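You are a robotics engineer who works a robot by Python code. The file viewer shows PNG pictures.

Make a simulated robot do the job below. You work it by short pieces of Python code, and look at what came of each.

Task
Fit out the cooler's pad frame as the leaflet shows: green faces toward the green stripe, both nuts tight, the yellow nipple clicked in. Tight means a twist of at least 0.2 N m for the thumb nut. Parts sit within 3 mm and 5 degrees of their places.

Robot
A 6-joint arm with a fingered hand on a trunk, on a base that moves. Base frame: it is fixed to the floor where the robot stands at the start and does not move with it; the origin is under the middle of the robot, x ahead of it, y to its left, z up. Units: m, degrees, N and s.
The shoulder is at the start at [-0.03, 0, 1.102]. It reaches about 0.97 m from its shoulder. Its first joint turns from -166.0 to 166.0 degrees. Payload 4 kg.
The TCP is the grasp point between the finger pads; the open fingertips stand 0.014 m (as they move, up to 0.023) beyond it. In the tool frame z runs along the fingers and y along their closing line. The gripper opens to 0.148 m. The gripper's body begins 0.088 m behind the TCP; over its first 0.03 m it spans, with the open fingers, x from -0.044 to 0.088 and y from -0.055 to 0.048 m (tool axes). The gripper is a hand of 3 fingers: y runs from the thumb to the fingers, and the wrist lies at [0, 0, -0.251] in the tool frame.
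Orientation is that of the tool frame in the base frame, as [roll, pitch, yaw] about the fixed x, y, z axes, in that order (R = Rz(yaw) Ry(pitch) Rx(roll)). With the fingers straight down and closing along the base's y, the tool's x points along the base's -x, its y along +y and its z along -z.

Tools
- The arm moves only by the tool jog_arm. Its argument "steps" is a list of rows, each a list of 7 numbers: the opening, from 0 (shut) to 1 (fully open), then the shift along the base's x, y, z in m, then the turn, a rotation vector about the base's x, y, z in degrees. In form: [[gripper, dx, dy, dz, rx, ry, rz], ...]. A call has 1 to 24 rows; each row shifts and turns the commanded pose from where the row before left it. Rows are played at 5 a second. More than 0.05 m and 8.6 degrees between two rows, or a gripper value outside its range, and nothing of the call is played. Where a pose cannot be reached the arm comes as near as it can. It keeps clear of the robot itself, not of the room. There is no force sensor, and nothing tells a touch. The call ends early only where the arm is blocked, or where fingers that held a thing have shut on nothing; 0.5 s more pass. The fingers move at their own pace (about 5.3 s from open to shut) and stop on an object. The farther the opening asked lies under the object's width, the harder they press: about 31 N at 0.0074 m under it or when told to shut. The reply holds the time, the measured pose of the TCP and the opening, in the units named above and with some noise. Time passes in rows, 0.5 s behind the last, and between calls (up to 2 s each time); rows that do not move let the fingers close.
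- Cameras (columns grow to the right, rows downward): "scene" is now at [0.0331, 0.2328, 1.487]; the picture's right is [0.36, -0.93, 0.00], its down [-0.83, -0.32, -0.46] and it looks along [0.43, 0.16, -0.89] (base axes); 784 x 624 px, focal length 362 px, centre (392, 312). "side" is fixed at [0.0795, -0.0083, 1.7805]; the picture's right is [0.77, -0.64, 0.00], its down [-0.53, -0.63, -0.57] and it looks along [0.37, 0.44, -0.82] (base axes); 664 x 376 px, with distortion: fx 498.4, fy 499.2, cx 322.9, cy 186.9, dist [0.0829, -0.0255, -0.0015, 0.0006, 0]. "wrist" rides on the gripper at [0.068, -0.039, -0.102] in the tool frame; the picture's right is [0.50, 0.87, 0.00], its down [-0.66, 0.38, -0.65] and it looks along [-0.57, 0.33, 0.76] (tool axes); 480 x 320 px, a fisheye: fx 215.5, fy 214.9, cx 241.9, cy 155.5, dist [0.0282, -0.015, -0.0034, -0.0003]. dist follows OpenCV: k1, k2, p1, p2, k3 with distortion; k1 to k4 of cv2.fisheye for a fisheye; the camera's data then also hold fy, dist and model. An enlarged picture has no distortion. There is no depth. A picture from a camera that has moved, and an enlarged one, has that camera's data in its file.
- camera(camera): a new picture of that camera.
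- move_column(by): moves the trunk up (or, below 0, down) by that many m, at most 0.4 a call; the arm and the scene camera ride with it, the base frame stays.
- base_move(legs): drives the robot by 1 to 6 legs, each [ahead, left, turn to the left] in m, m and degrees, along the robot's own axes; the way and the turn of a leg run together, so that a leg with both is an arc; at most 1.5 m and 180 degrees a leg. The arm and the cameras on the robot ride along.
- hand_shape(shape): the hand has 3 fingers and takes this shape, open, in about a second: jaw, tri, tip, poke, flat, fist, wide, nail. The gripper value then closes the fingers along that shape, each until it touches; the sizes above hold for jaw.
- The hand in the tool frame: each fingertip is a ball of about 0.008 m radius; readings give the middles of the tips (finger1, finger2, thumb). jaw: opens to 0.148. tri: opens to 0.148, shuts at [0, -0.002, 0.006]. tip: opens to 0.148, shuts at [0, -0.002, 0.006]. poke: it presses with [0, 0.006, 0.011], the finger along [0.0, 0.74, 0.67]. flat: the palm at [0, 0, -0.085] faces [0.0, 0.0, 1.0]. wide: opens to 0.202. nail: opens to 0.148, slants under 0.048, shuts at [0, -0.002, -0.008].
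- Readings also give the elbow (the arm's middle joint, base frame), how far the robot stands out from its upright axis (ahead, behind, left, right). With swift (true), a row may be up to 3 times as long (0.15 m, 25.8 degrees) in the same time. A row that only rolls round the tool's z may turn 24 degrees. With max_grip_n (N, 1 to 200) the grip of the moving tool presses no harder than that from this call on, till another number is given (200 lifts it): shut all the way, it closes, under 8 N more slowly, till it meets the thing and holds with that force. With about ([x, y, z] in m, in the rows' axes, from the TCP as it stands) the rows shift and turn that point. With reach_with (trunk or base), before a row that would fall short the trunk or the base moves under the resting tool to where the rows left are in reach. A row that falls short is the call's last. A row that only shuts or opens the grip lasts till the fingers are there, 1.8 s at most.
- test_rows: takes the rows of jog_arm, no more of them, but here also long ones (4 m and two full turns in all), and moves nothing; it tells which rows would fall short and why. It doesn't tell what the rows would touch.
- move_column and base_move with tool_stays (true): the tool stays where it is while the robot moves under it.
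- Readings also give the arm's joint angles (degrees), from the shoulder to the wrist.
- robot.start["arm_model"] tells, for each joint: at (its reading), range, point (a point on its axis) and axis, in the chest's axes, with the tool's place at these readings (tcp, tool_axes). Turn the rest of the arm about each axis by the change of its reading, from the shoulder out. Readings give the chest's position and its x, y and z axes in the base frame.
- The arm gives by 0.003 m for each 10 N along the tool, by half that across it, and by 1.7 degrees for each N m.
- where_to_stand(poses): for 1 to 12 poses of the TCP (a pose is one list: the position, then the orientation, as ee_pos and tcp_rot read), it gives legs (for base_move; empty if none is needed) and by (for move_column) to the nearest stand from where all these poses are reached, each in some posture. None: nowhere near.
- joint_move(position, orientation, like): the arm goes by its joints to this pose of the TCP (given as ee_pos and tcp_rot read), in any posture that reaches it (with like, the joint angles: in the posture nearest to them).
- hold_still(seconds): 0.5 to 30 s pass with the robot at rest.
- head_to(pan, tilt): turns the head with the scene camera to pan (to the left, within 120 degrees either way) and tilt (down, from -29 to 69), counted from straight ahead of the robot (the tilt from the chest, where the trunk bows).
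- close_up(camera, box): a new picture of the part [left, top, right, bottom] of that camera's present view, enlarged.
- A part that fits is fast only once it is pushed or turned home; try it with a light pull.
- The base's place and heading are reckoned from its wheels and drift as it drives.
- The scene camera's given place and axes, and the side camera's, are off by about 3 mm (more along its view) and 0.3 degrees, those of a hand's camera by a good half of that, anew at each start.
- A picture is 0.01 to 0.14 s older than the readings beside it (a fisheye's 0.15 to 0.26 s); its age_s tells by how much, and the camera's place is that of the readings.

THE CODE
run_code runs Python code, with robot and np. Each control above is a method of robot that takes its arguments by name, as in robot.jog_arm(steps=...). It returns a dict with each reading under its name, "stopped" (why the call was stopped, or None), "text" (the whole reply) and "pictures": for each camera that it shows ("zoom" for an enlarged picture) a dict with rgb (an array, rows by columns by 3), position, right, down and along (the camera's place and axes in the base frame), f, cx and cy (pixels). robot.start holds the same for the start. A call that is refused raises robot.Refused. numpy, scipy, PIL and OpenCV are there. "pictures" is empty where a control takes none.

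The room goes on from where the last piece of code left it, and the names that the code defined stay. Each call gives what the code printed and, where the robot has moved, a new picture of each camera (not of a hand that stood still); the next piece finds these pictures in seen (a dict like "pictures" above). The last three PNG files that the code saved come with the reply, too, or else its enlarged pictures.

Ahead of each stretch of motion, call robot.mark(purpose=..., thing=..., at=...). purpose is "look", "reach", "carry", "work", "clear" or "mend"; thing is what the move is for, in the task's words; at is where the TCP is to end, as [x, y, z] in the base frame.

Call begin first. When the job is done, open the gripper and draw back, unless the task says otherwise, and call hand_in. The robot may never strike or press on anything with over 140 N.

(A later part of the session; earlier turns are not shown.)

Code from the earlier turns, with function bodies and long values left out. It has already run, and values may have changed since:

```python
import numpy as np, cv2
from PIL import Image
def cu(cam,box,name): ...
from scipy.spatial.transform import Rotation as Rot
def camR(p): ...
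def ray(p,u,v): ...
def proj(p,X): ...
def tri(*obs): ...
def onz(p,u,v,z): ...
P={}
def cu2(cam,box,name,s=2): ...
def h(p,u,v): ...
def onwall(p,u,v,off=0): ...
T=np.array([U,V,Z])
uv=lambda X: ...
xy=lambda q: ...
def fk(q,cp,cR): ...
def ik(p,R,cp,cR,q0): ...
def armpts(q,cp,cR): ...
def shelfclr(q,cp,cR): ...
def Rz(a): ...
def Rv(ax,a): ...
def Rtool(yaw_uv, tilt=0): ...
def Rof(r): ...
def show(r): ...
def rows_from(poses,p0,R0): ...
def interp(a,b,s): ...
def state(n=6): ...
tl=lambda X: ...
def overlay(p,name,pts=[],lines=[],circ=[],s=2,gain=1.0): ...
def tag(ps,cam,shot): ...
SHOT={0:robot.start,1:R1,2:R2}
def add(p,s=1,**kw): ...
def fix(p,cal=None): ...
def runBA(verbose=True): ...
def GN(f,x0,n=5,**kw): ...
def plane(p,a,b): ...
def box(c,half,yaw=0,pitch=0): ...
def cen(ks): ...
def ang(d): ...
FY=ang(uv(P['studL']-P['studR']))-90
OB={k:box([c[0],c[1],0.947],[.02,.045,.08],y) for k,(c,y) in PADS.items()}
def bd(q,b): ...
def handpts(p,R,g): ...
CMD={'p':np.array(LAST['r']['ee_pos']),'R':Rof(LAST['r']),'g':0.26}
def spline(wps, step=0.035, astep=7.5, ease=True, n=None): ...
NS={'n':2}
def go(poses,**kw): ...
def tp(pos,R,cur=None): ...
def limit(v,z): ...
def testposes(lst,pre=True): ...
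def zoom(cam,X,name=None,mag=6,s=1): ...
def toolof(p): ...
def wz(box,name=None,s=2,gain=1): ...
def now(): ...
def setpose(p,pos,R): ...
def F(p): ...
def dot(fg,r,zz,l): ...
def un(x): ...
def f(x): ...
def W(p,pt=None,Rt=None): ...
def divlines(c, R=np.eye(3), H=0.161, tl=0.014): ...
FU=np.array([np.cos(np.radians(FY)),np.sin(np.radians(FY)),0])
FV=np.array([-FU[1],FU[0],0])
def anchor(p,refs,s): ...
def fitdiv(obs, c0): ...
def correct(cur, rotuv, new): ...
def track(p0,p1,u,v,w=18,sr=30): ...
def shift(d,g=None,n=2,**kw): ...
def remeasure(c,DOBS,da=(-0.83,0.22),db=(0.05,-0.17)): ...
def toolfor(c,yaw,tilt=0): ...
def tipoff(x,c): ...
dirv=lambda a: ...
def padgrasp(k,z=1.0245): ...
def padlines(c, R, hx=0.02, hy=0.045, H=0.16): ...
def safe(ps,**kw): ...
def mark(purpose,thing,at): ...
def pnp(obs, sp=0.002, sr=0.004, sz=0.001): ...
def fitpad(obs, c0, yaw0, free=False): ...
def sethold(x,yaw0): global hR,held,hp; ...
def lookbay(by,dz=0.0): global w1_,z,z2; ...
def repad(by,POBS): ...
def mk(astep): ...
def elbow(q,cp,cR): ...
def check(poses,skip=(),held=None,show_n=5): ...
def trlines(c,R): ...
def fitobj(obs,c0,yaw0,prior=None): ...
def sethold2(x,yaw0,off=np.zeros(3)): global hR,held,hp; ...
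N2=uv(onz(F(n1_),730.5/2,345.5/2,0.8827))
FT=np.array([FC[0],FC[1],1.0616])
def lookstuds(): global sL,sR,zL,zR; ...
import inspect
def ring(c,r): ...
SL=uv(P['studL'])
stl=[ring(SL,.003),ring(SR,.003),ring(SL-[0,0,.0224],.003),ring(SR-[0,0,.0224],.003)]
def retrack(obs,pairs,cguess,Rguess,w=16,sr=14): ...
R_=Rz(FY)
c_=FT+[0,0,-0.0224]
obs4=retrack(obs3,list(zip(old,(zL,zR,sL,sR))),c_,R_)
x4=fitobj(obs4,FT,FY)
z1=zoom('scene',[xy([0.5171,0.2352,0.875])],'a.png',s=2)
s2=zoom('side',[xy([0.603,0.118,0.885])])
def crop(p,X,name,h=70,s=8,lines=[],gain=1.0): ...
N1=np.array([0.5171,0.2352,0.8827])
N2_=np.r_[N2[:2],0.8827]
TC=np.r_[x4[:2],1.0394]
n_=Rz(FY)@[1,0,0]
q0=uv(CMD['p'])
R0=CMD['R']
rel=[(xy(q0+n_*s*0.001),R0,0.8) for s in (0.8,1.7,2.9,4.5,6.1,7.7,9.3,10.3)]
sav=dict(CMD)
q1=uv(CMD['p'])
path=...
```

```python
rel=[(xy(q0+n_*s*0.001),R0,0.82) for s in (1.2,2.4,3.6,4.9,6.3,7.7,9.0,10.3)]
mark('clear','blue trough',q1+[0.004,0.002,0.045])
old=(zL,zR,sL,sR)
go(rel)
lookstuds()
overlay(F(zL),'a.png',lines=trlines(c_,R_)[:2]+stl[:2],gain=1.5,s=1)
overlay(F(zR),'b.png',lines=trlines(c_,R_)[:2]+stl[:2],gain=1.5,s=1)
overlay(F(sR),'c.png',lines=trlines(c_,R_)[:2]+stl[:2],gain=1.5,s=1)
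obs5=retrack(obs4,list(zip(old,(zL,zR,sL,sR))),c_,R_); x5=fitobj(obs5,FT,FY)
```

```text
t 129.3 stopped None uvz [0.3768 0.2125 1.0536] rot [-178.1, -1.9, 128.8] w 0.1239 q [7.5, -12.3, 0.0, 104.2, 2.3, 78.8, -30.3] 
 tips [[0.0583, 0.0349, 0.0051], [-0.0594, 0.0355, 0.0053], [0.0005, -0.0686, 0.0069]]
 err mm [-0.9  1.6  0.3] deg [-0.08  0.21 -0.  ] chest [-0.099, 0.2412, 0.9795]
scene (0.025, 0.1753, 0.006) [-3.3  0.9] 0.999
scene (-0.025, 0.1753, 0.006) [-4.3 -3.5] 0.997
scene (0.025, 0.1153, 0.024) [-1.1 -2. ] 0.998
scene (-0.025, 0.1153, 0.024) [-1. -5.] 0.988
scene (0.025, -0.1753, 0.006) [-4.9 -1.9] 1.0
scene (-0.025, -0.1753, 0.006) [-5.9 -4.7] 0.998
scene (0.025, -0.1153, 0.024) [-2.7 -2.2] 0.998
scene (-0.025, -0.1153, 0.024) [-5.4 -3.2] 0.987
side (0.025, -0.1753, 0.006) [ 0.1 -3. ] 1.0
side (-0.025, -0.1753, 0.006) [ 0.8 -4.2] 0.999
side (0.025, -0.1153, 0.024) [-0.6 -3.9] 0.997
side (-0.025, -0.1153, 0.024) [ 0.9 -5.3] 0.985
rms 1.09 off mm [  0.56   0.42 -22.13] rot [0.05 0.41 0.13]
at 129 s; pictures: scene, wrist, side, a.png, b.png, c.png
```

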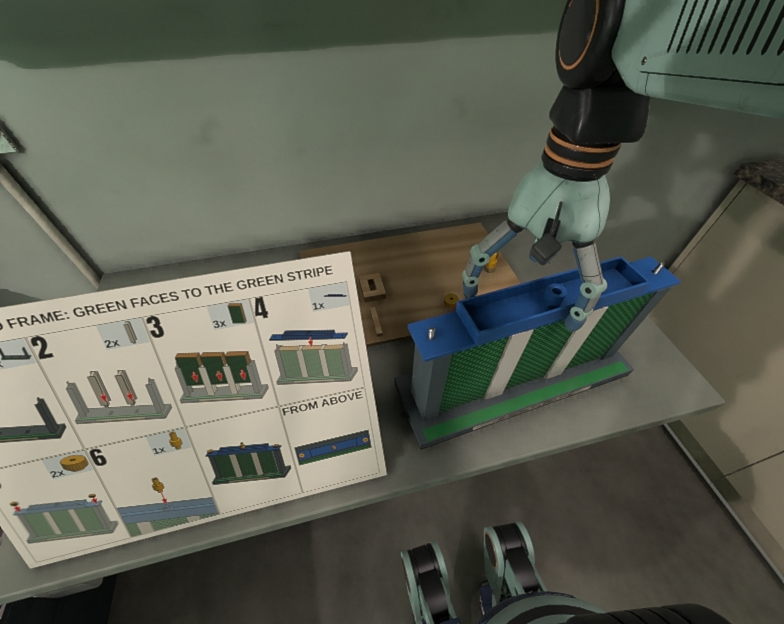

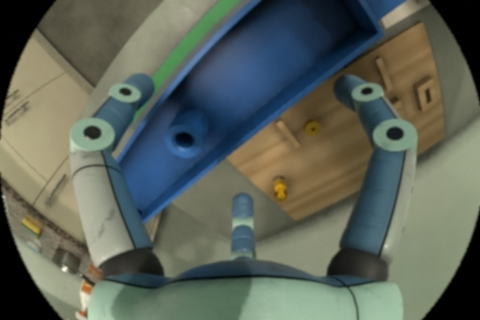

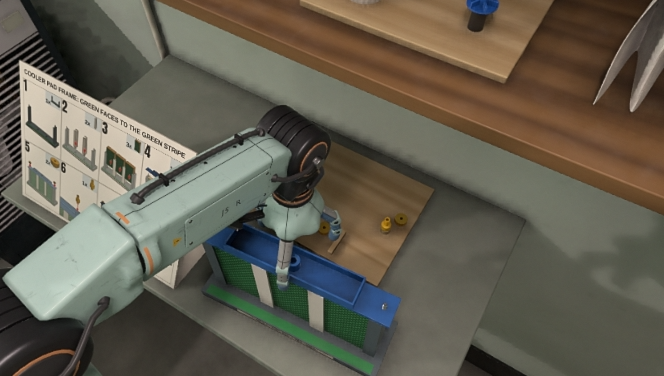

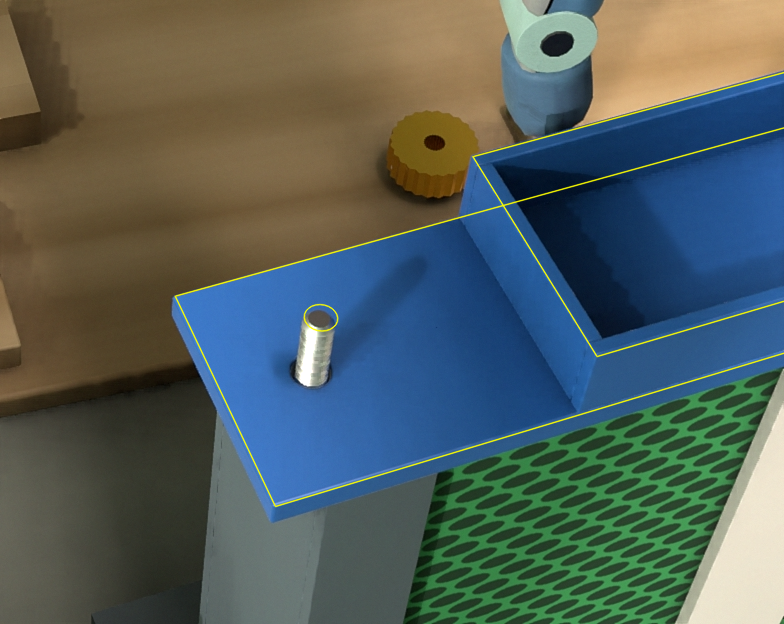

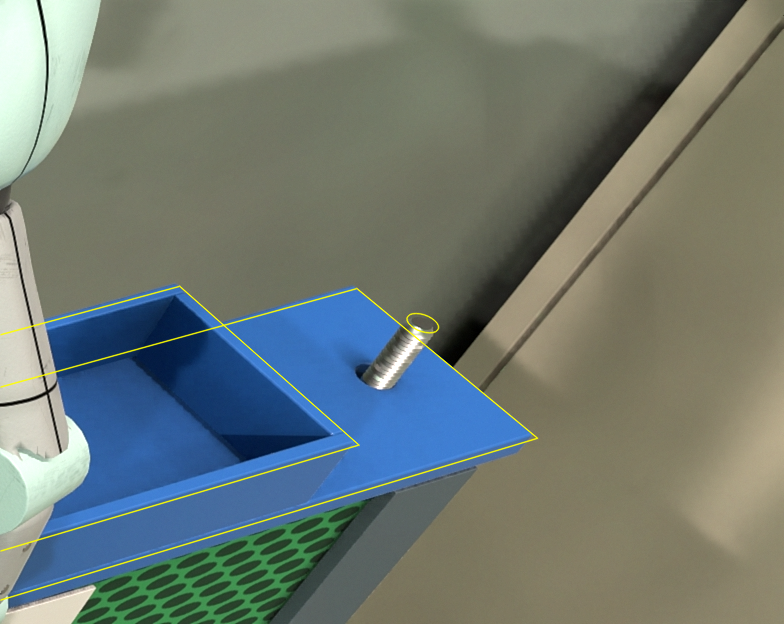

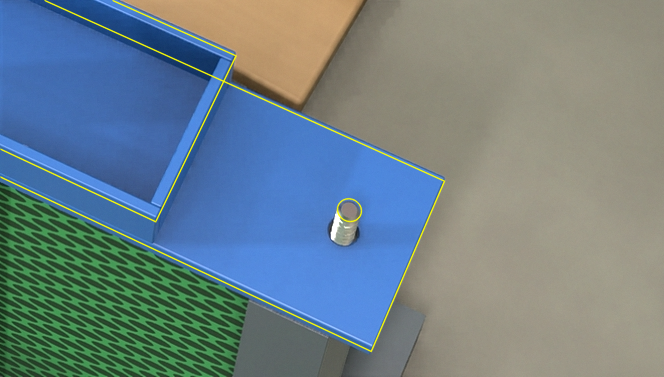

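```python
wb=wz([148,105,228,158],'a.png',gain=1.8); wbpose=(CMD['p'].copy(),CMD['R'].copy())
TX=x5.copy(); TR_=Rot.from_rotvec(x5[3:6]).as_matrix()@Rz(FY)
path=[(p,R,0.82 if g>0.5 else g) for p,R,g in path]
mark('reach','thumb nut',(0.5171,0.2352,0.885))
go(path)
z1=zoom('scene',[xy(N1)]); 
print(proj(W(tag([dict(robot.camera(camera='wrist')['pictures']['wrist'])],'wrist',NS['n']) or wb),xy(N1)))
```

```text
t 133.9 stopped None uvz [0.5155 0.2371 0.9043] rot [179.9, 0.1, -91.9] w 0.0448 q [0.8, 12.5, 0.0, 96.2, 0.3, 59.4, -162.6] 
 tips [[0.0259, 0.0143, 0.0067], [-0.0267, 0.0149, 0.007], [0.0004, -0.0298, 0.0059]]
 err mm [-2.6  1.4 -0.7] deg [ 0.13  0.06 -0.13] chest [-0.099, 0.2412, 0.9795]
[[574.1762 200.2963]]
at 134 s; pictures: scene, wrist, side, a.png
```

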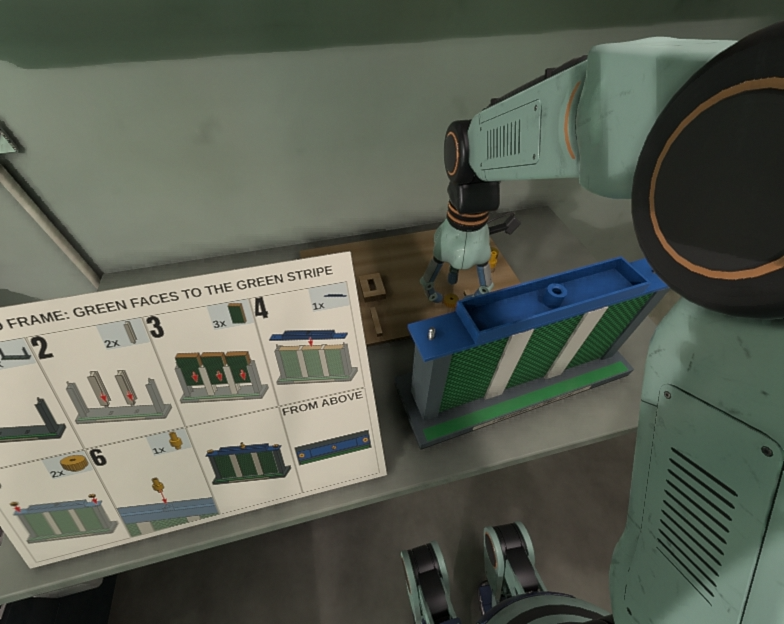

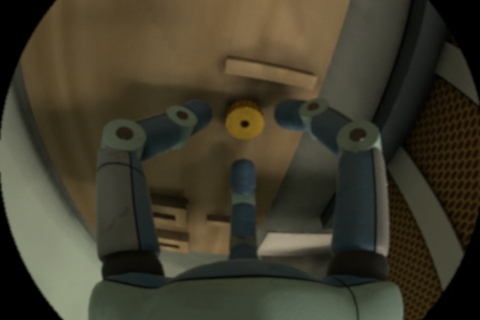

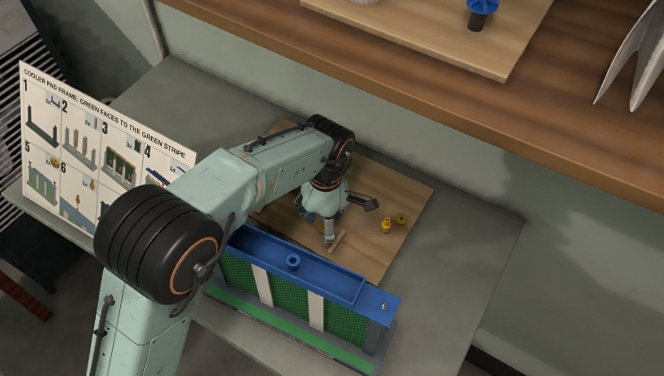

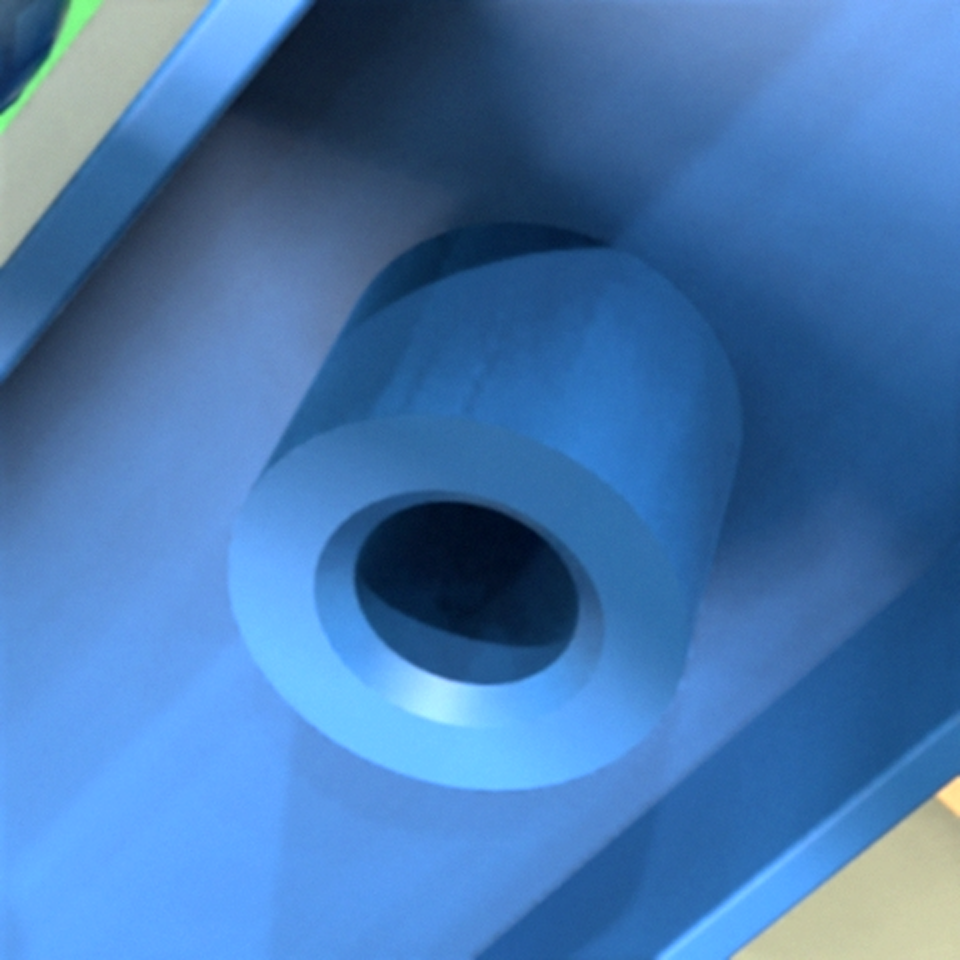

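```python
w1=wz([174,70,314,210])
def fingc(p=None,R=None,g=None): return [(X,r) for X,r in handpts(CMD['p'] if p is None else p,CMD['R'] if R is None else R,CMD['g'] if g is None else g)[:27:3]]
overlay(W(w1),'a.png',lines=[ring(N1,.0135),ring(N1,.003)],circ=fingc(),gain=1.8,s=2)
z1=zoom('scene',[xy(N1+[0,0,.02])]); s1=zoom('side',[xy(N1+[0,0,.02])])
overlay(F(z1),'b.png',lines=[ring(N1,.0135),ring(N1,.003)],circ=fingc(),gain=1.8,s=2)
overlay(F(s1),'c.png',lines=[ring(N1,.0135),ring(N1,.003)],circ=fingc(),gain=1.5,s=2)
```

```text
at 134 s; pictures: a.png, b.png, c.png
```

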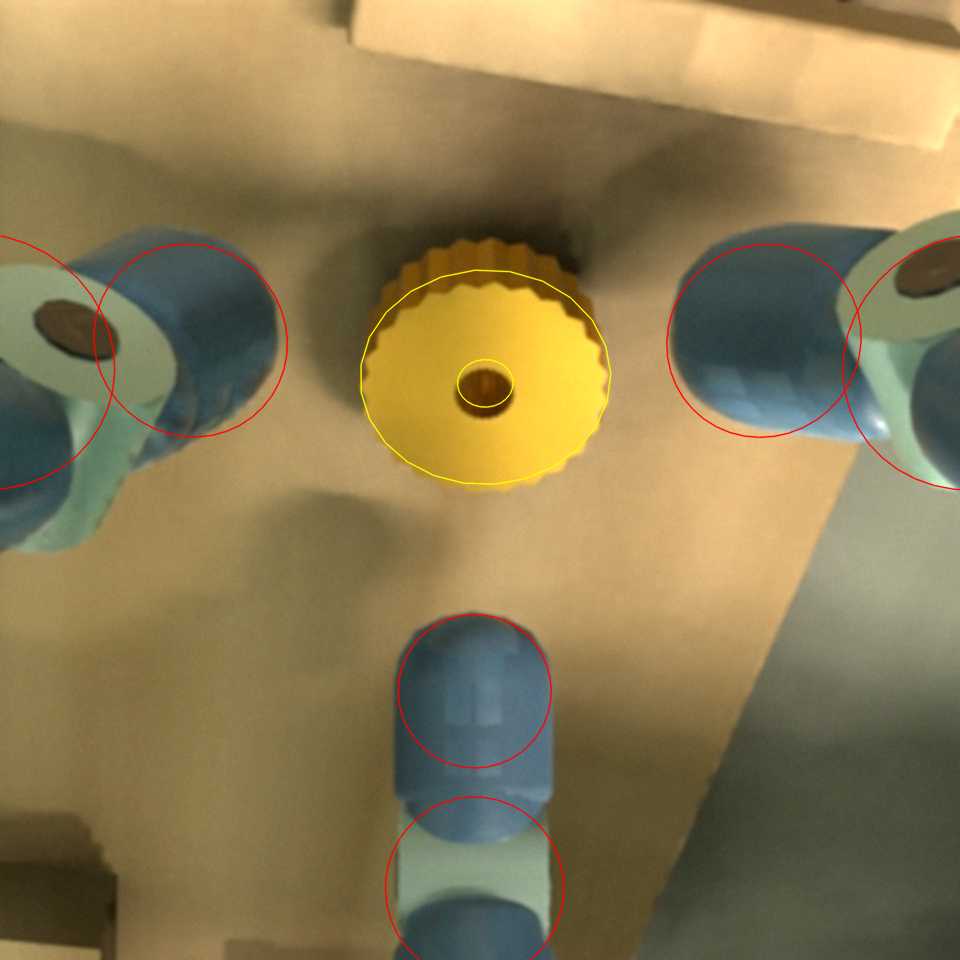

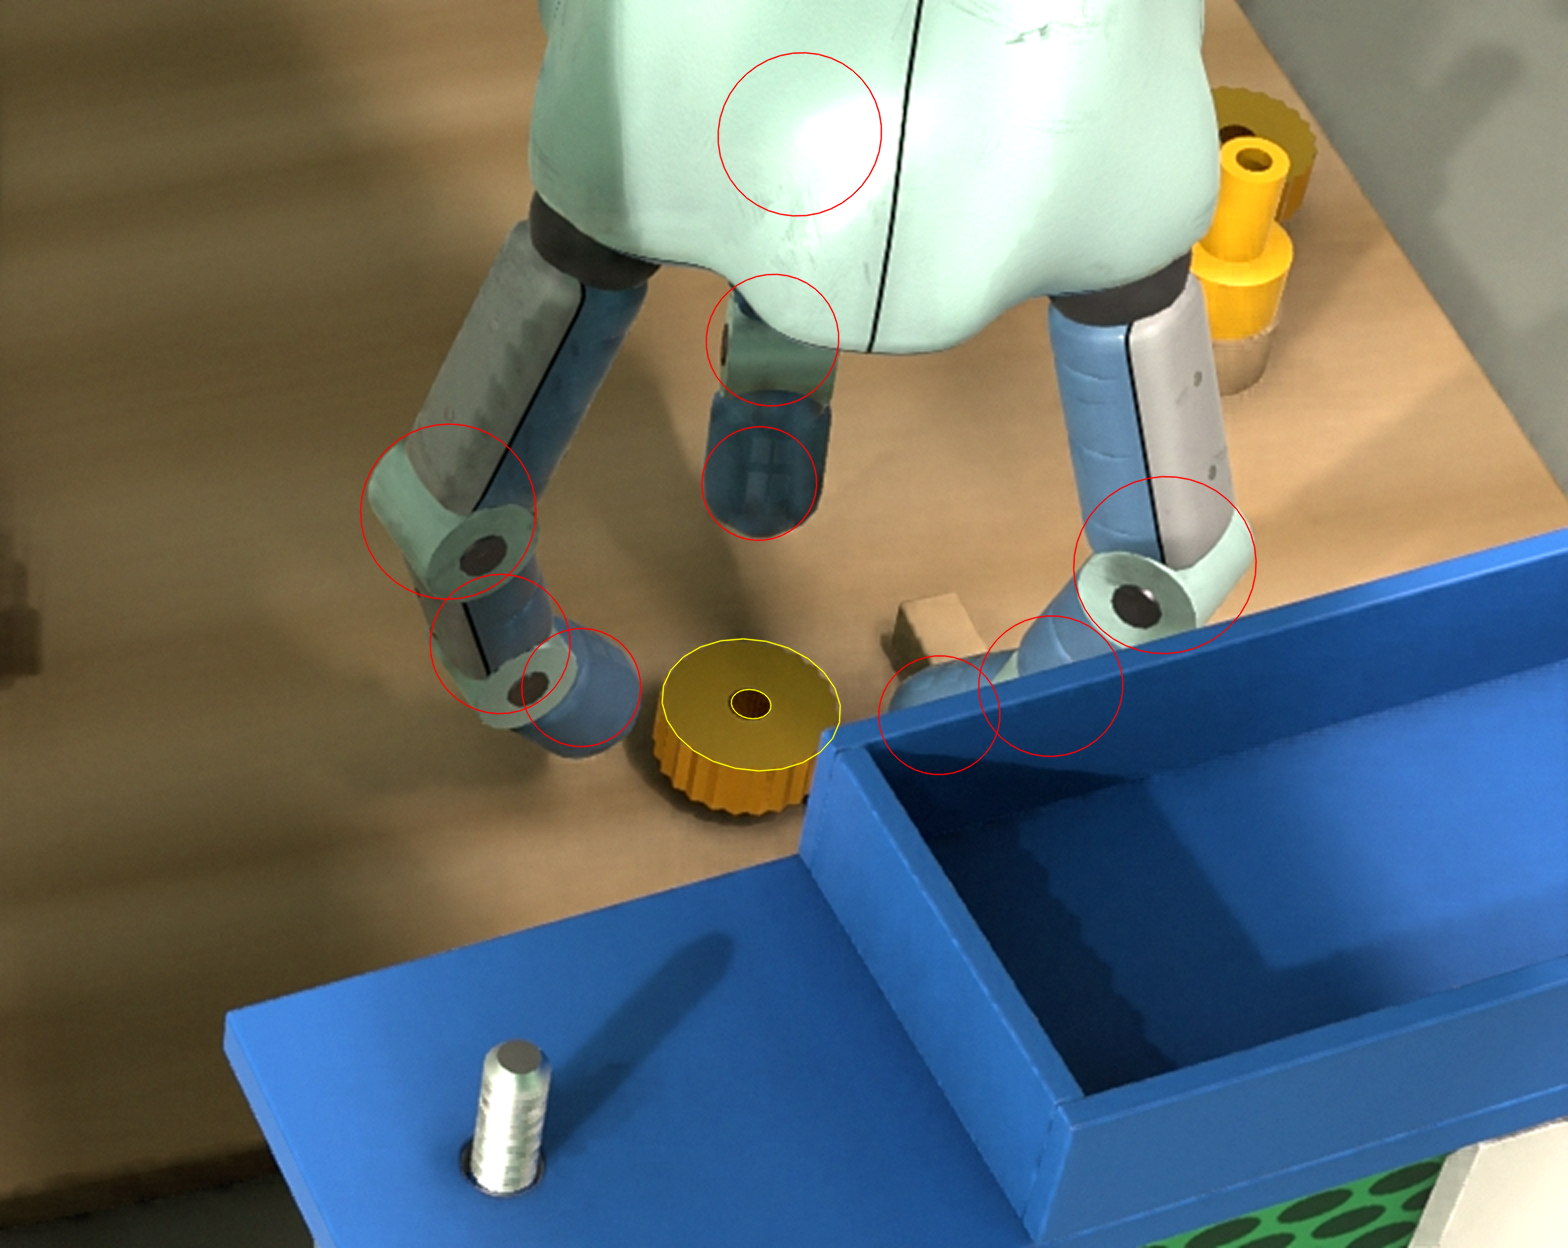

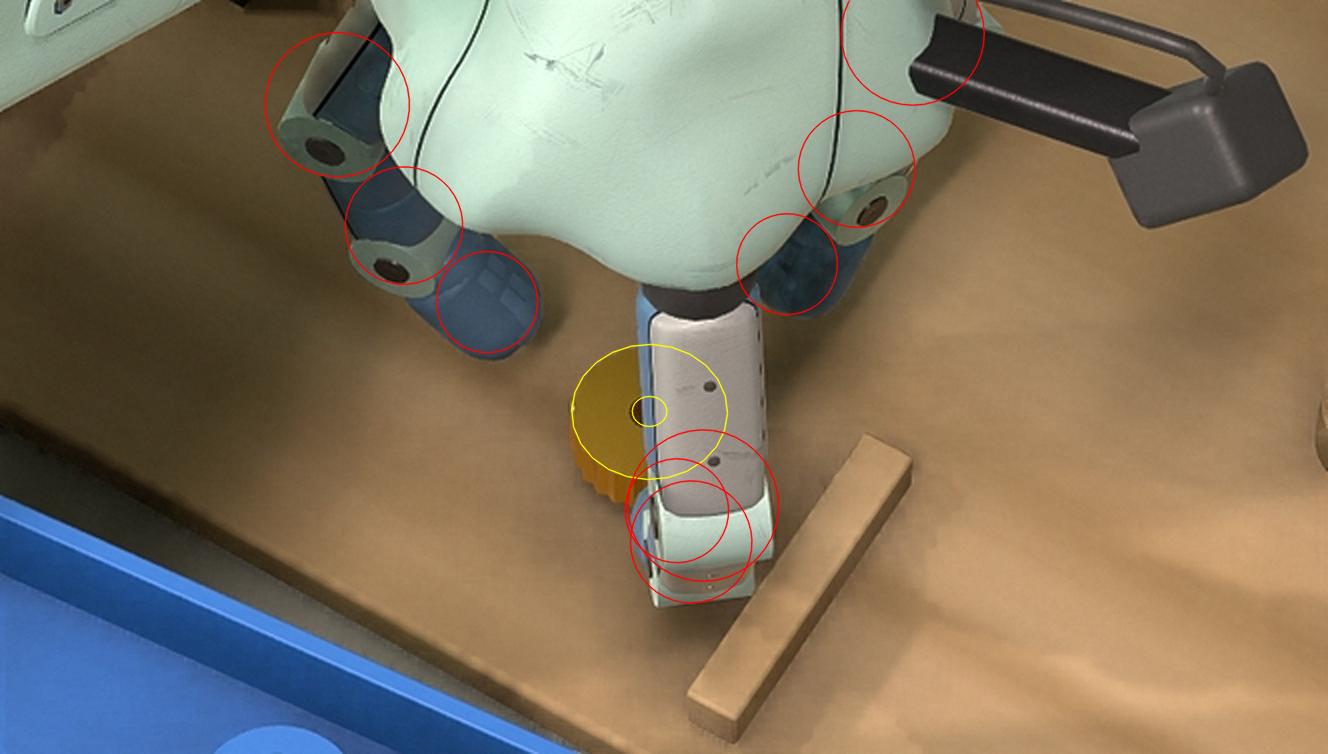

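```python
X=uv(onz(W(w1),485/2,393/2,0.8827+0.0008)); print(X,(X-uv(CMD['p']))*1000)
tgt=np.r_[X[:2],0.8852]
ps=spline([(tgt,CMD['R'],0.27)],n=3)
ps+=[(ps[-1][0],ps[-1][1],0.08)]
go(ps,max_grip_n=10)
w1=wz([202,122,282,202])
Nc=np.r_[X[:2],0.8835]
overlay(W(w1),'a.png',lines=[ring(Nc,.0135),ring(Nc,.003),ring(Nc-[0,0,.01],.0135)],gain=1.8,s=2)
z1=zoom('scene',[xy(N1+[0,0,.02])])
crop(F(z1),xy(N1),'b.png',h=130,s=4,lines=[ring(N1,.0135),ring(N1,.003)],gain=1.8);
```

```text
[0.517  0.2359 0.8835] [ -1.08     0.1656 -21.5   ]
t 135.9 stopped None uvz [0.517  0.2357 0.8863] rot [179.9, 0.1, -91.9] w 0.0237 q [0.9, 13.7, 0.0, 97.9, 0.3, 56.6, -162.8] 
 tips [[0.0144, 0.0087, 0.005], [-0.017, 0.0097, 0.0053], [0.0002, -0.0185, 0.0047]]
 err mm [-0.1 -0.1  1.1] deg [ 0.13  0.06 -0.13] chest [-0.099, 0.2412, 0.9795]
at 136 s; pictures: scene, wrist, side, a.png, b.png
```

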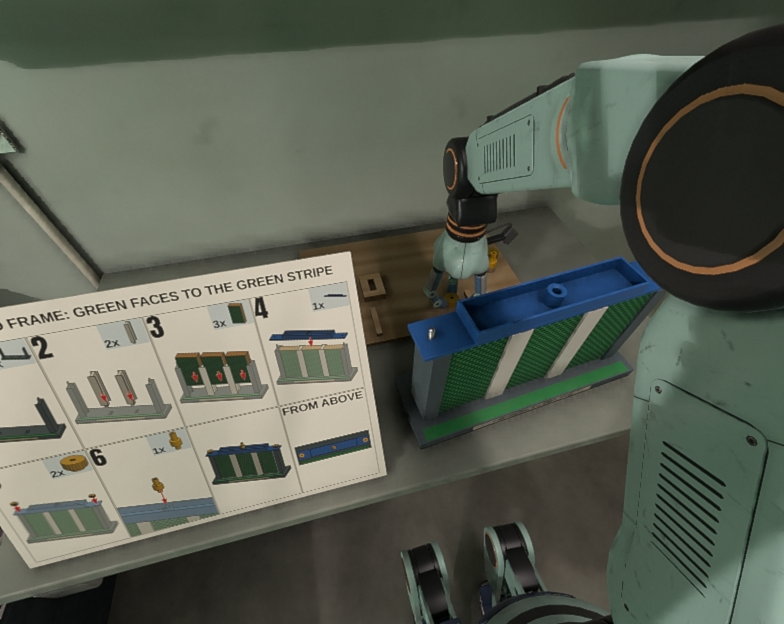

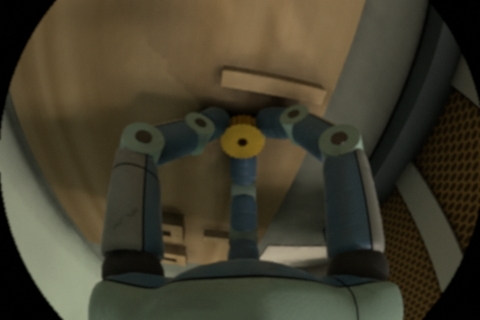

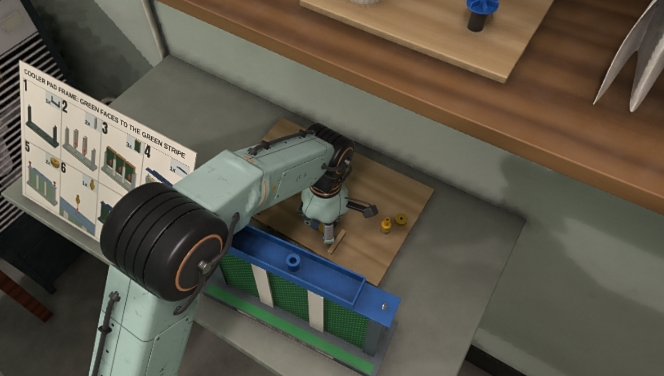

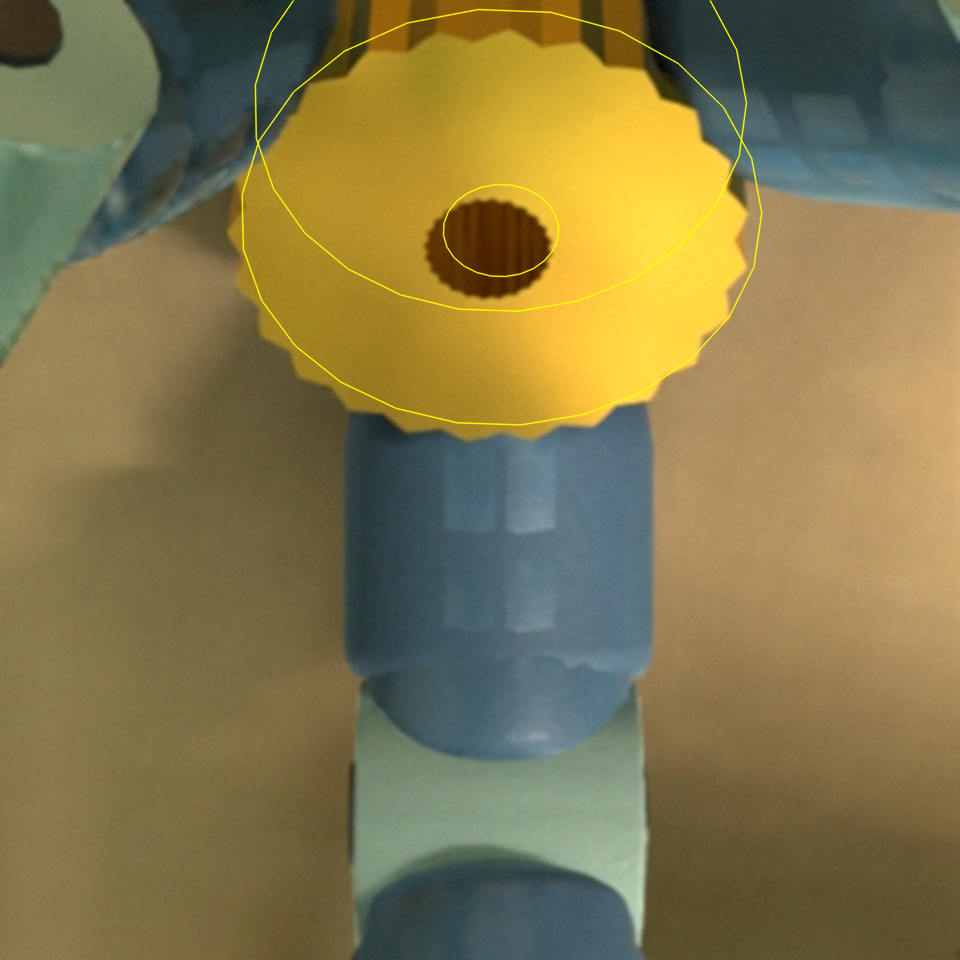

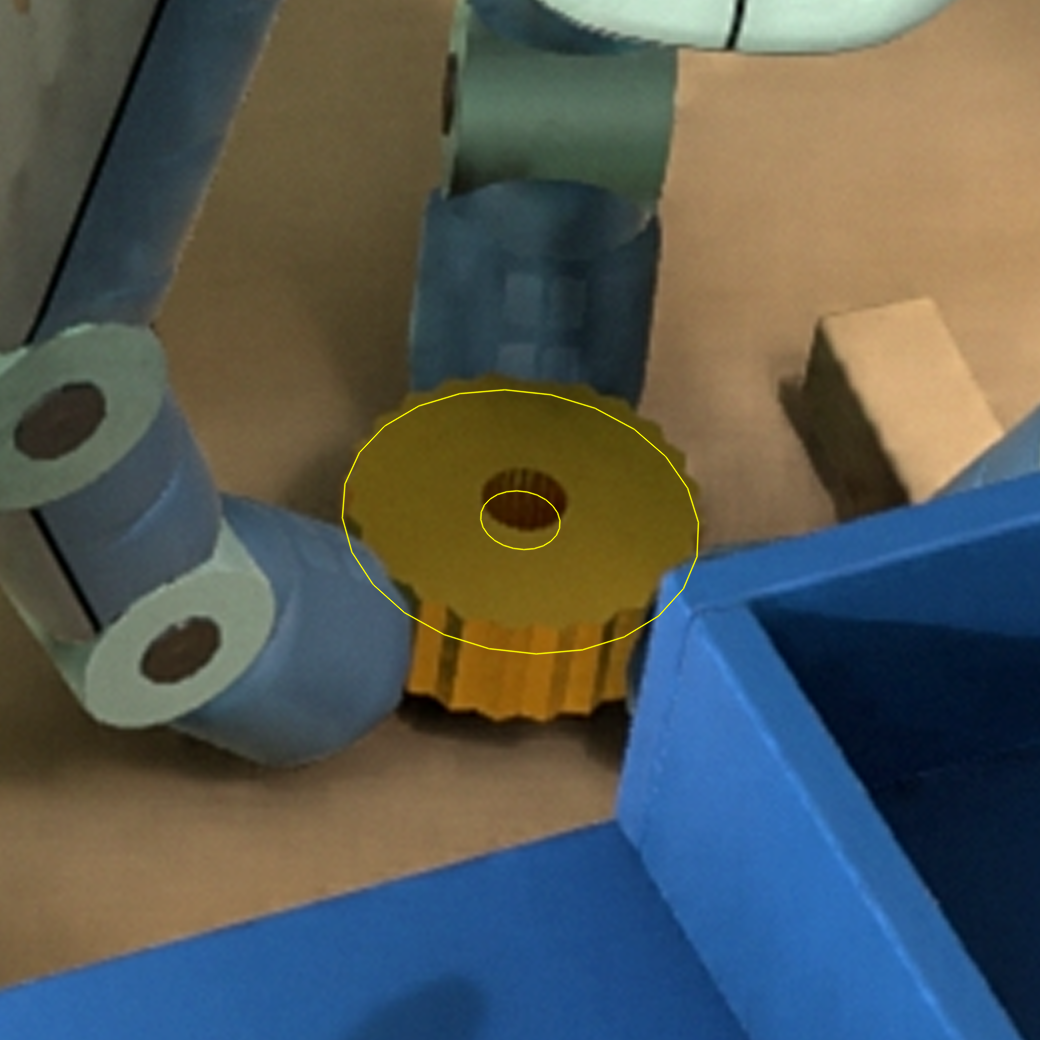

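```python
from scipy.ndimage import map_coordinates, gaussian_filter
tp_=np.array([(510,30),(582,42),(645,70),(695,110),(730,160),(748,213),(746,267),(728,320),(696,363),(650,400),(595,427),(533,440),(468,440),(407,430),(350,411),(297,378),(260,335),(236,285),(228,233),(0,0),(0,0),(310,85),(370,53),(440,33)])/2
ok=tp_[:,0]>0
pw=W(w1); a0=uv(onz(pw,*tp_[0],0.885))-uv(onz(pw,244.5,124,0.885)); a0=np.arctan2(a0[1],a0[0])
def nutpts(x,ang,r,dz=0): # x: top centre uvz, tilt u, tilt v, phase
    R=Rot.from_rotvec([x[3],x[4],0]).as_matrix()
    return xy(x[:3]+np.c_[r*np.cos(ang+x[5]),r*np.sin(ang+x[5]),dz+0*ang]@R.T)
an=-np.arange(24)*2*np.pi/24
for Ro in (0.013,0.0133,0.0135):
    s=GN(lambda x:(proj(pw,nutpts(x,an,Ro))-tp_)[ok].ravel(),np.r_[Nc,0,0,a0],n=8)
    print(Ro,np.sqrt(np.mean(s.fun**2)),(s.x[:3]-uv(CMD['p']))*1000,np.degrees(s.x[3:]))
def fitnut(pics,x0,Ro=0.0133,Ri=0.0126,Rh=0.00325,srs=(6,3,2),prior=None,name=None,freeR=False,quiet=False):
    x=np.r_[np.array(x0,float)[:6],Ro,Ri,Rh]; k=np.arange(48); 
    def model(x):
        a=k*np.pi/24; r=np.where(k%2==0,x[6],x[7]); V_=nutpts(x,a,r); Vn=np.roll(V_,-1,0)
        a2=np.arange(24)*np.pi/12; H=nutpts(x,-a2,x[8]); Hn=np.roll(H,-1,0)
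        return np.r_[V_,H],np.r_[Vn,Hn]
    for sr in srs:
        E=[]
        for p in pics:
            im=gaussian_filter(p['rgb'].astype(float),(0.7,0.7,0)); A,B=model(x); a,b=proj(p,A),proj(p,B); m=(a+b)/2; d=b-a; n=np.c_[d[:,1],-d[:,0]]; n/=np.linalg.norm(n,axis=1)[:,None]
            ts=np.arange(-sr-.25,sr+.3,.25); Q=m[:,None]+n[:,None]*ts[None,:,None]
            ch=np.stack([map_coordinates(im[...,c],[Q[...,1]-.5,Q[...,0]-.5],order=1,mode='nearest') for c in range(3)],-1)
            sc=ch[...,1]*1.0+ch[...,0]*0.2-ch[...,2]*1.2
            c0=proj(p,xy(x[:3]))[0]; sg=np.sign(((m-c0)*n).sum(1)[:48].mean())
            gr=-sg*(sc[:,2:]-sc[:,:-2]); j=gr.argmax(1); gm=gr.max(1); good=(gm>0.3*np.percentile(gm,75))&(j>0)&(j<gr.shape[1]-1)
            E.append((m+n*ts[1:-1][j][:,None],n,good.astype(float)))
        for it in range(3):
            def f(x,raw=False):
                A,B=model(x); r=[(((proj(p,A)+proj(p,B))/2-e)*n).sum(1)*(1 if raw else w) for p,(e,n,w) in zip(pics,E)]
                if raw: return r
                return np.concatenate(r+[(x[6:]-[Ro,Ri,Rh])/np.array([1e-3 if freeR else 1e-6,1e-4,1e-4]),x[3:5]/0.1]+([prior(x)] if prior else []))
            x=GN(f,x,n=2).x
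            E=[(e,n,(w>0)/np.sqrt(1+(r/0.5)**2)) for (e,n,w),r in zip(E,f(x,True))]
    rr=f(x,True)
    if not quiet: print('nut',x[:3].round(4),'rel CMD mm',((x[:3]-uv(CMD['p']))*1000).round(2),'tilt',np.degrees(x[3:5]).round(2),'phase',np.degrees(x[5]).round(2),'R',(x[6:]*1000).round(2),'n',[int(((w>0)&(abs(r)<0.8)).sum()) for (e,n,w),r in zip(E,rr)])
    if name:
        A,B=model(x); ims=[]
        for p in pics:
            q=proj(p,A); h=np.ptp(q[:,0])*0.8; s=max(1,int(round(350/h))); ims.append(cv2.resize(crop(p,xy(x[:3]-[0,0,.004]),None,h=h,s=s,lines=[np.r_[A[:48],A[:1]],np.r_[A[48:],A[48:49]]],gain=1.6),(640,640)))
        Image.fromarray(np.hstack(ims)).save(name)
    return x
w1=wz([202,102,282,182]); pw=W(w1)
xn=fitnut([pw],s.x,name='a.png')
xs=fitnut([F(z1)],xn+[0,0,0,0,0,0,0,0,0],name='b.png')
xb=fitnut([pw,F(z1)],xn,name='c.png',freeR=True)
```

```text
0.013 0.4708614773616107 [ 1.0503 -2.1391  2.8602] [ -0.2794   0.4123 -84.4067]
0.0133 0.4708614773616186 [ 0.7324 -0.3887  0.5545] [ -0.2794   0.4123 -84.4067]
0.0135 0.4708614773616723 [ 0.5204  0.7782 -0.9827] [ -0.2794   0.4123 -84.4067]
nut [0.5178 0.2353 0.886 ] rel CMD mm [ 0.79 -0.56  0.76] tilt [-0.51  0.68] phase -84.21 R [13.3  12.61  3.18] n [66]
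nut [0.5099 0.239  0.8938] rel CMD mm [-7.13  3.1   8.55] tilt [0.04 1.5 ] phase -84.43 R [13.3  12.61  3.17] n [55]
nut [0.5177 0.2358 0.8853] rel CMD mm [ 0.7  -0.09  0.14] tilt [-0.46  0.72] phase -84.21 R [13.45 12.6   3.19] n [67, 12]
at 136 s; pictures: a.png, b.png, c.png
```

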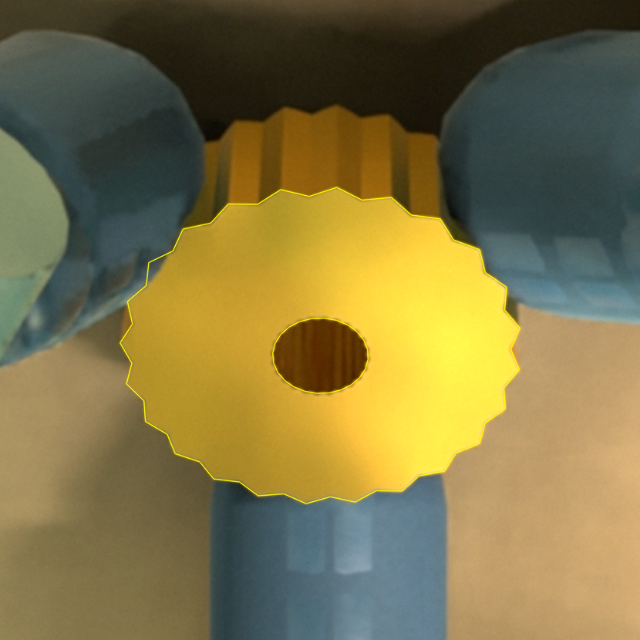

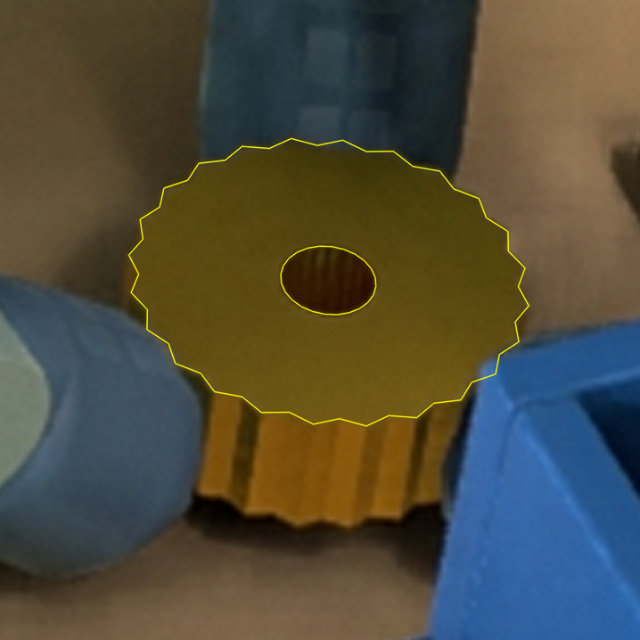

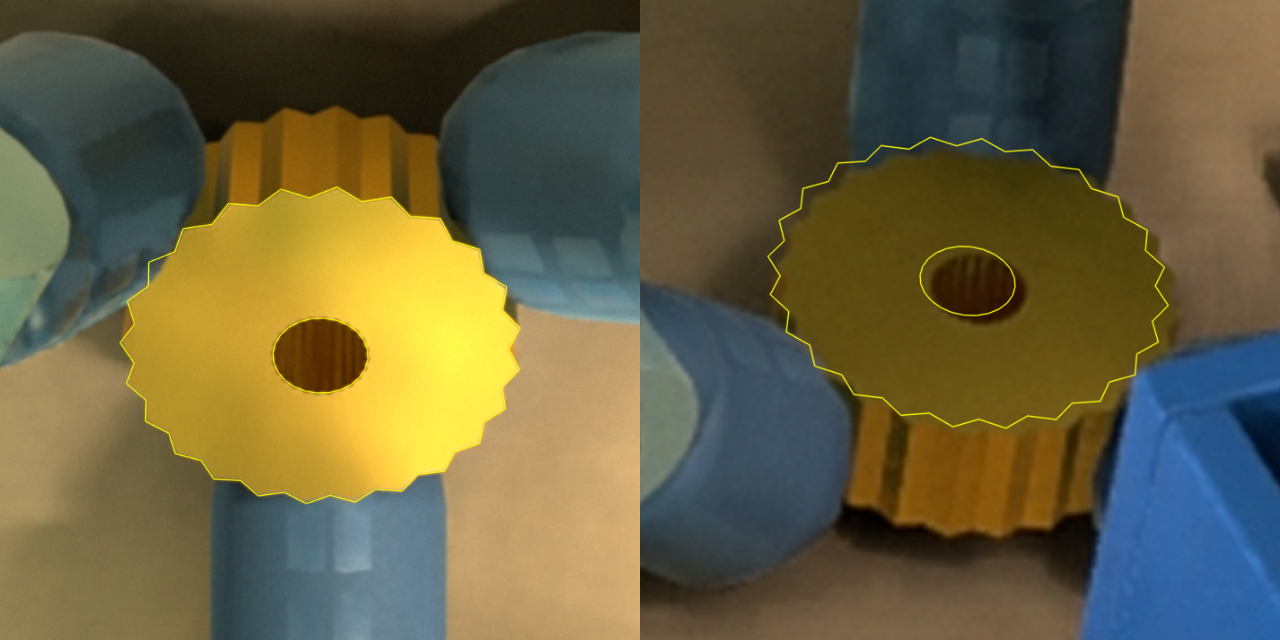

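```python
NR=dict(Ro=0.0135,Ri=0.0128,Rh=0.00323)
xn=fitnut([pw],xn,**NR)
def nuthold(xn):
    global nh
    nh=(CMD['R'].T@(xy(xn[:3])-CMD['p']),CMD['R'].T@T.T@Rot.from_rotvec([xn[3],xn[4],0]).as_matrix()@Rz(np.degrees(xn[5])))
def nutguess():
    R=T@CMD['R']@nh[1]; z=R[:,2]; return np.r_[uv(CMD['p']+CMD['R']@nh[0]),-z[1],z[0],np.arctan2(R[1,0],R[0,0])]
nuthold(xn); print(nutguess(),xn)
heldn=[np.array([0.007*np.cos(a),0.007*np.sin(a),0.0172]) for a in np.arange(8)*np.pi/4]
q=uv(CMD['p']); g=0.08
path=spline([(q+[0,0,0.025],CMD['R'],g,0.015),((0.495,0.262,1.0),Rtool(166,6),g),((0.44,0.305,1.083),Rtool(174,12),g),((0.385,0.335,1.097),Rtool(181,7),g),(SL+[0,0.001,0.031],Rtool(185,0),g,0.022)])
okk=safe(path,skip=('nut1',),held=heldn,show_n=8)
```

```text
nut [0.5176 0.2365 0.8844] rel CMD mm [ 0.57  0.64 -0.83] tilt [-0.48  0.68] phase -84.21 R [13.5  12.8   3.22] n [66]
[ 0.5176  0.2365  0.8844 -0.0084  0.0119 -1.4697] [ 0.5176  0.2365  0.8844 -0.0084  0.0119 -1.4697  0.0135  0.0128  0.0032]
clear [('tray*', (0.0062, 0)), ('tray', (0.0087, 0)), ('studL*', (0.0136, 12)), ('rail', (0.0161, 0)), ('studL', (0.0175, 12)), ('tbox', (0.0261, 10)), ('rail*', (0.0283, 0)), ('shelf', (0.0283, 7))]
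q [ -23.  -19.   96.   -6.   57. -165.] [   1.   14.  105.    0.   83. -163.] end [ -23.  -19.  105.   -5.   83. -164.]
13 every row is in reach
max step 0.0373 4.57
at 136 s; pictures: scene, wrist, side
```

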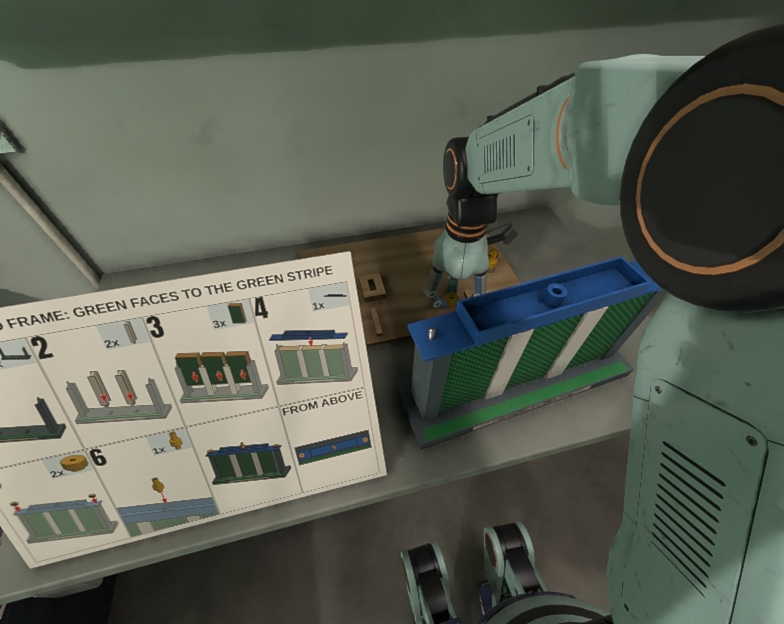

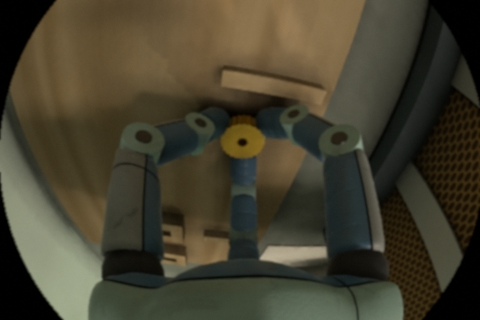

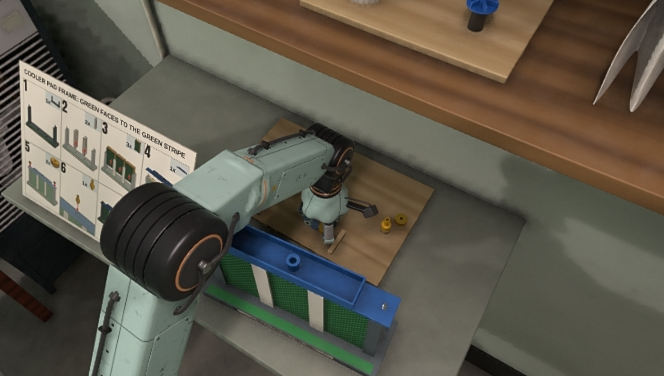

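```python
path=spline([(q+[0,0,0.025],CMD['R'],g,0.015),((0.495,0.262,1.0),Rtool(166,6),g),((0.44,0.305,1.083),Rtool(175,12),g),((0.385,0.335,1.097),Rtool(183,7),g),(SL+[0,0.001,0.031],Rtool(188,0),g,0.022)])
mark('carry','thumb nut',SL+[0,0,0.014])
zL0=zoom('scene',[P['studL']+[0,-0.01,0.005]]); zR0=zoom('scene',[P['studR']+[0,0.01,0.005]])
go(path)
def looknut(S,side=False):
    global zN,wN,wW,sN
    zN=zoom('scene',[xy(S)+[0,-0.01,0.005]]); wN=wz([202,92,282,172]); wW=wz([152,10,332,190])
    if side: sN=zoom('side',[xy(S)+[0,0.01,0.005]])
looknut(SL)
xn=fitnut([W(wN)],nutguess(),**NR)
L_=trlines(TX[:3],TR_)+[ring(SL,.002),ring(xn[:3],.0135),ring(xn[:3],.0032)]
overlay(F(zN),'a.png',lines=L_,gain=1.6); overlay(W(wW),'b.png',lines=L_,gain=1.6); overlay(W(wN),'c.png',lines=L_,gain=1.6)
```

```text
t 139.0 stopped None uvz [0.3315 0.3508 1.092 ] rot [-179.9, 0.0, -63.5] w 0.0238 q [-23.4, -19.0, 0.0, 105.2, -4.7, 82.8, -166.4] 
 tips [[0.0152, 0.0071, 0.0048], [-0.0166, 0.0091, 0.005], [0.0002, -0.0185, 0.0047]]
 err mm [-3.5  2.5 -0.6] deg [ 0.01 -0.1   0.27] chest [-0.099, 0.2413, 0.9795]
nut [0.3356 0.349  1.092 ] rel CMD mm [ 0.56  0.7  -0.58] tilt [-0.36  0.97] phase -56.58 R [13.5  12.8   3.21] n [60]
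at 139 s; pictures: scene, wrist, side, a.png, b.png, c.png
```

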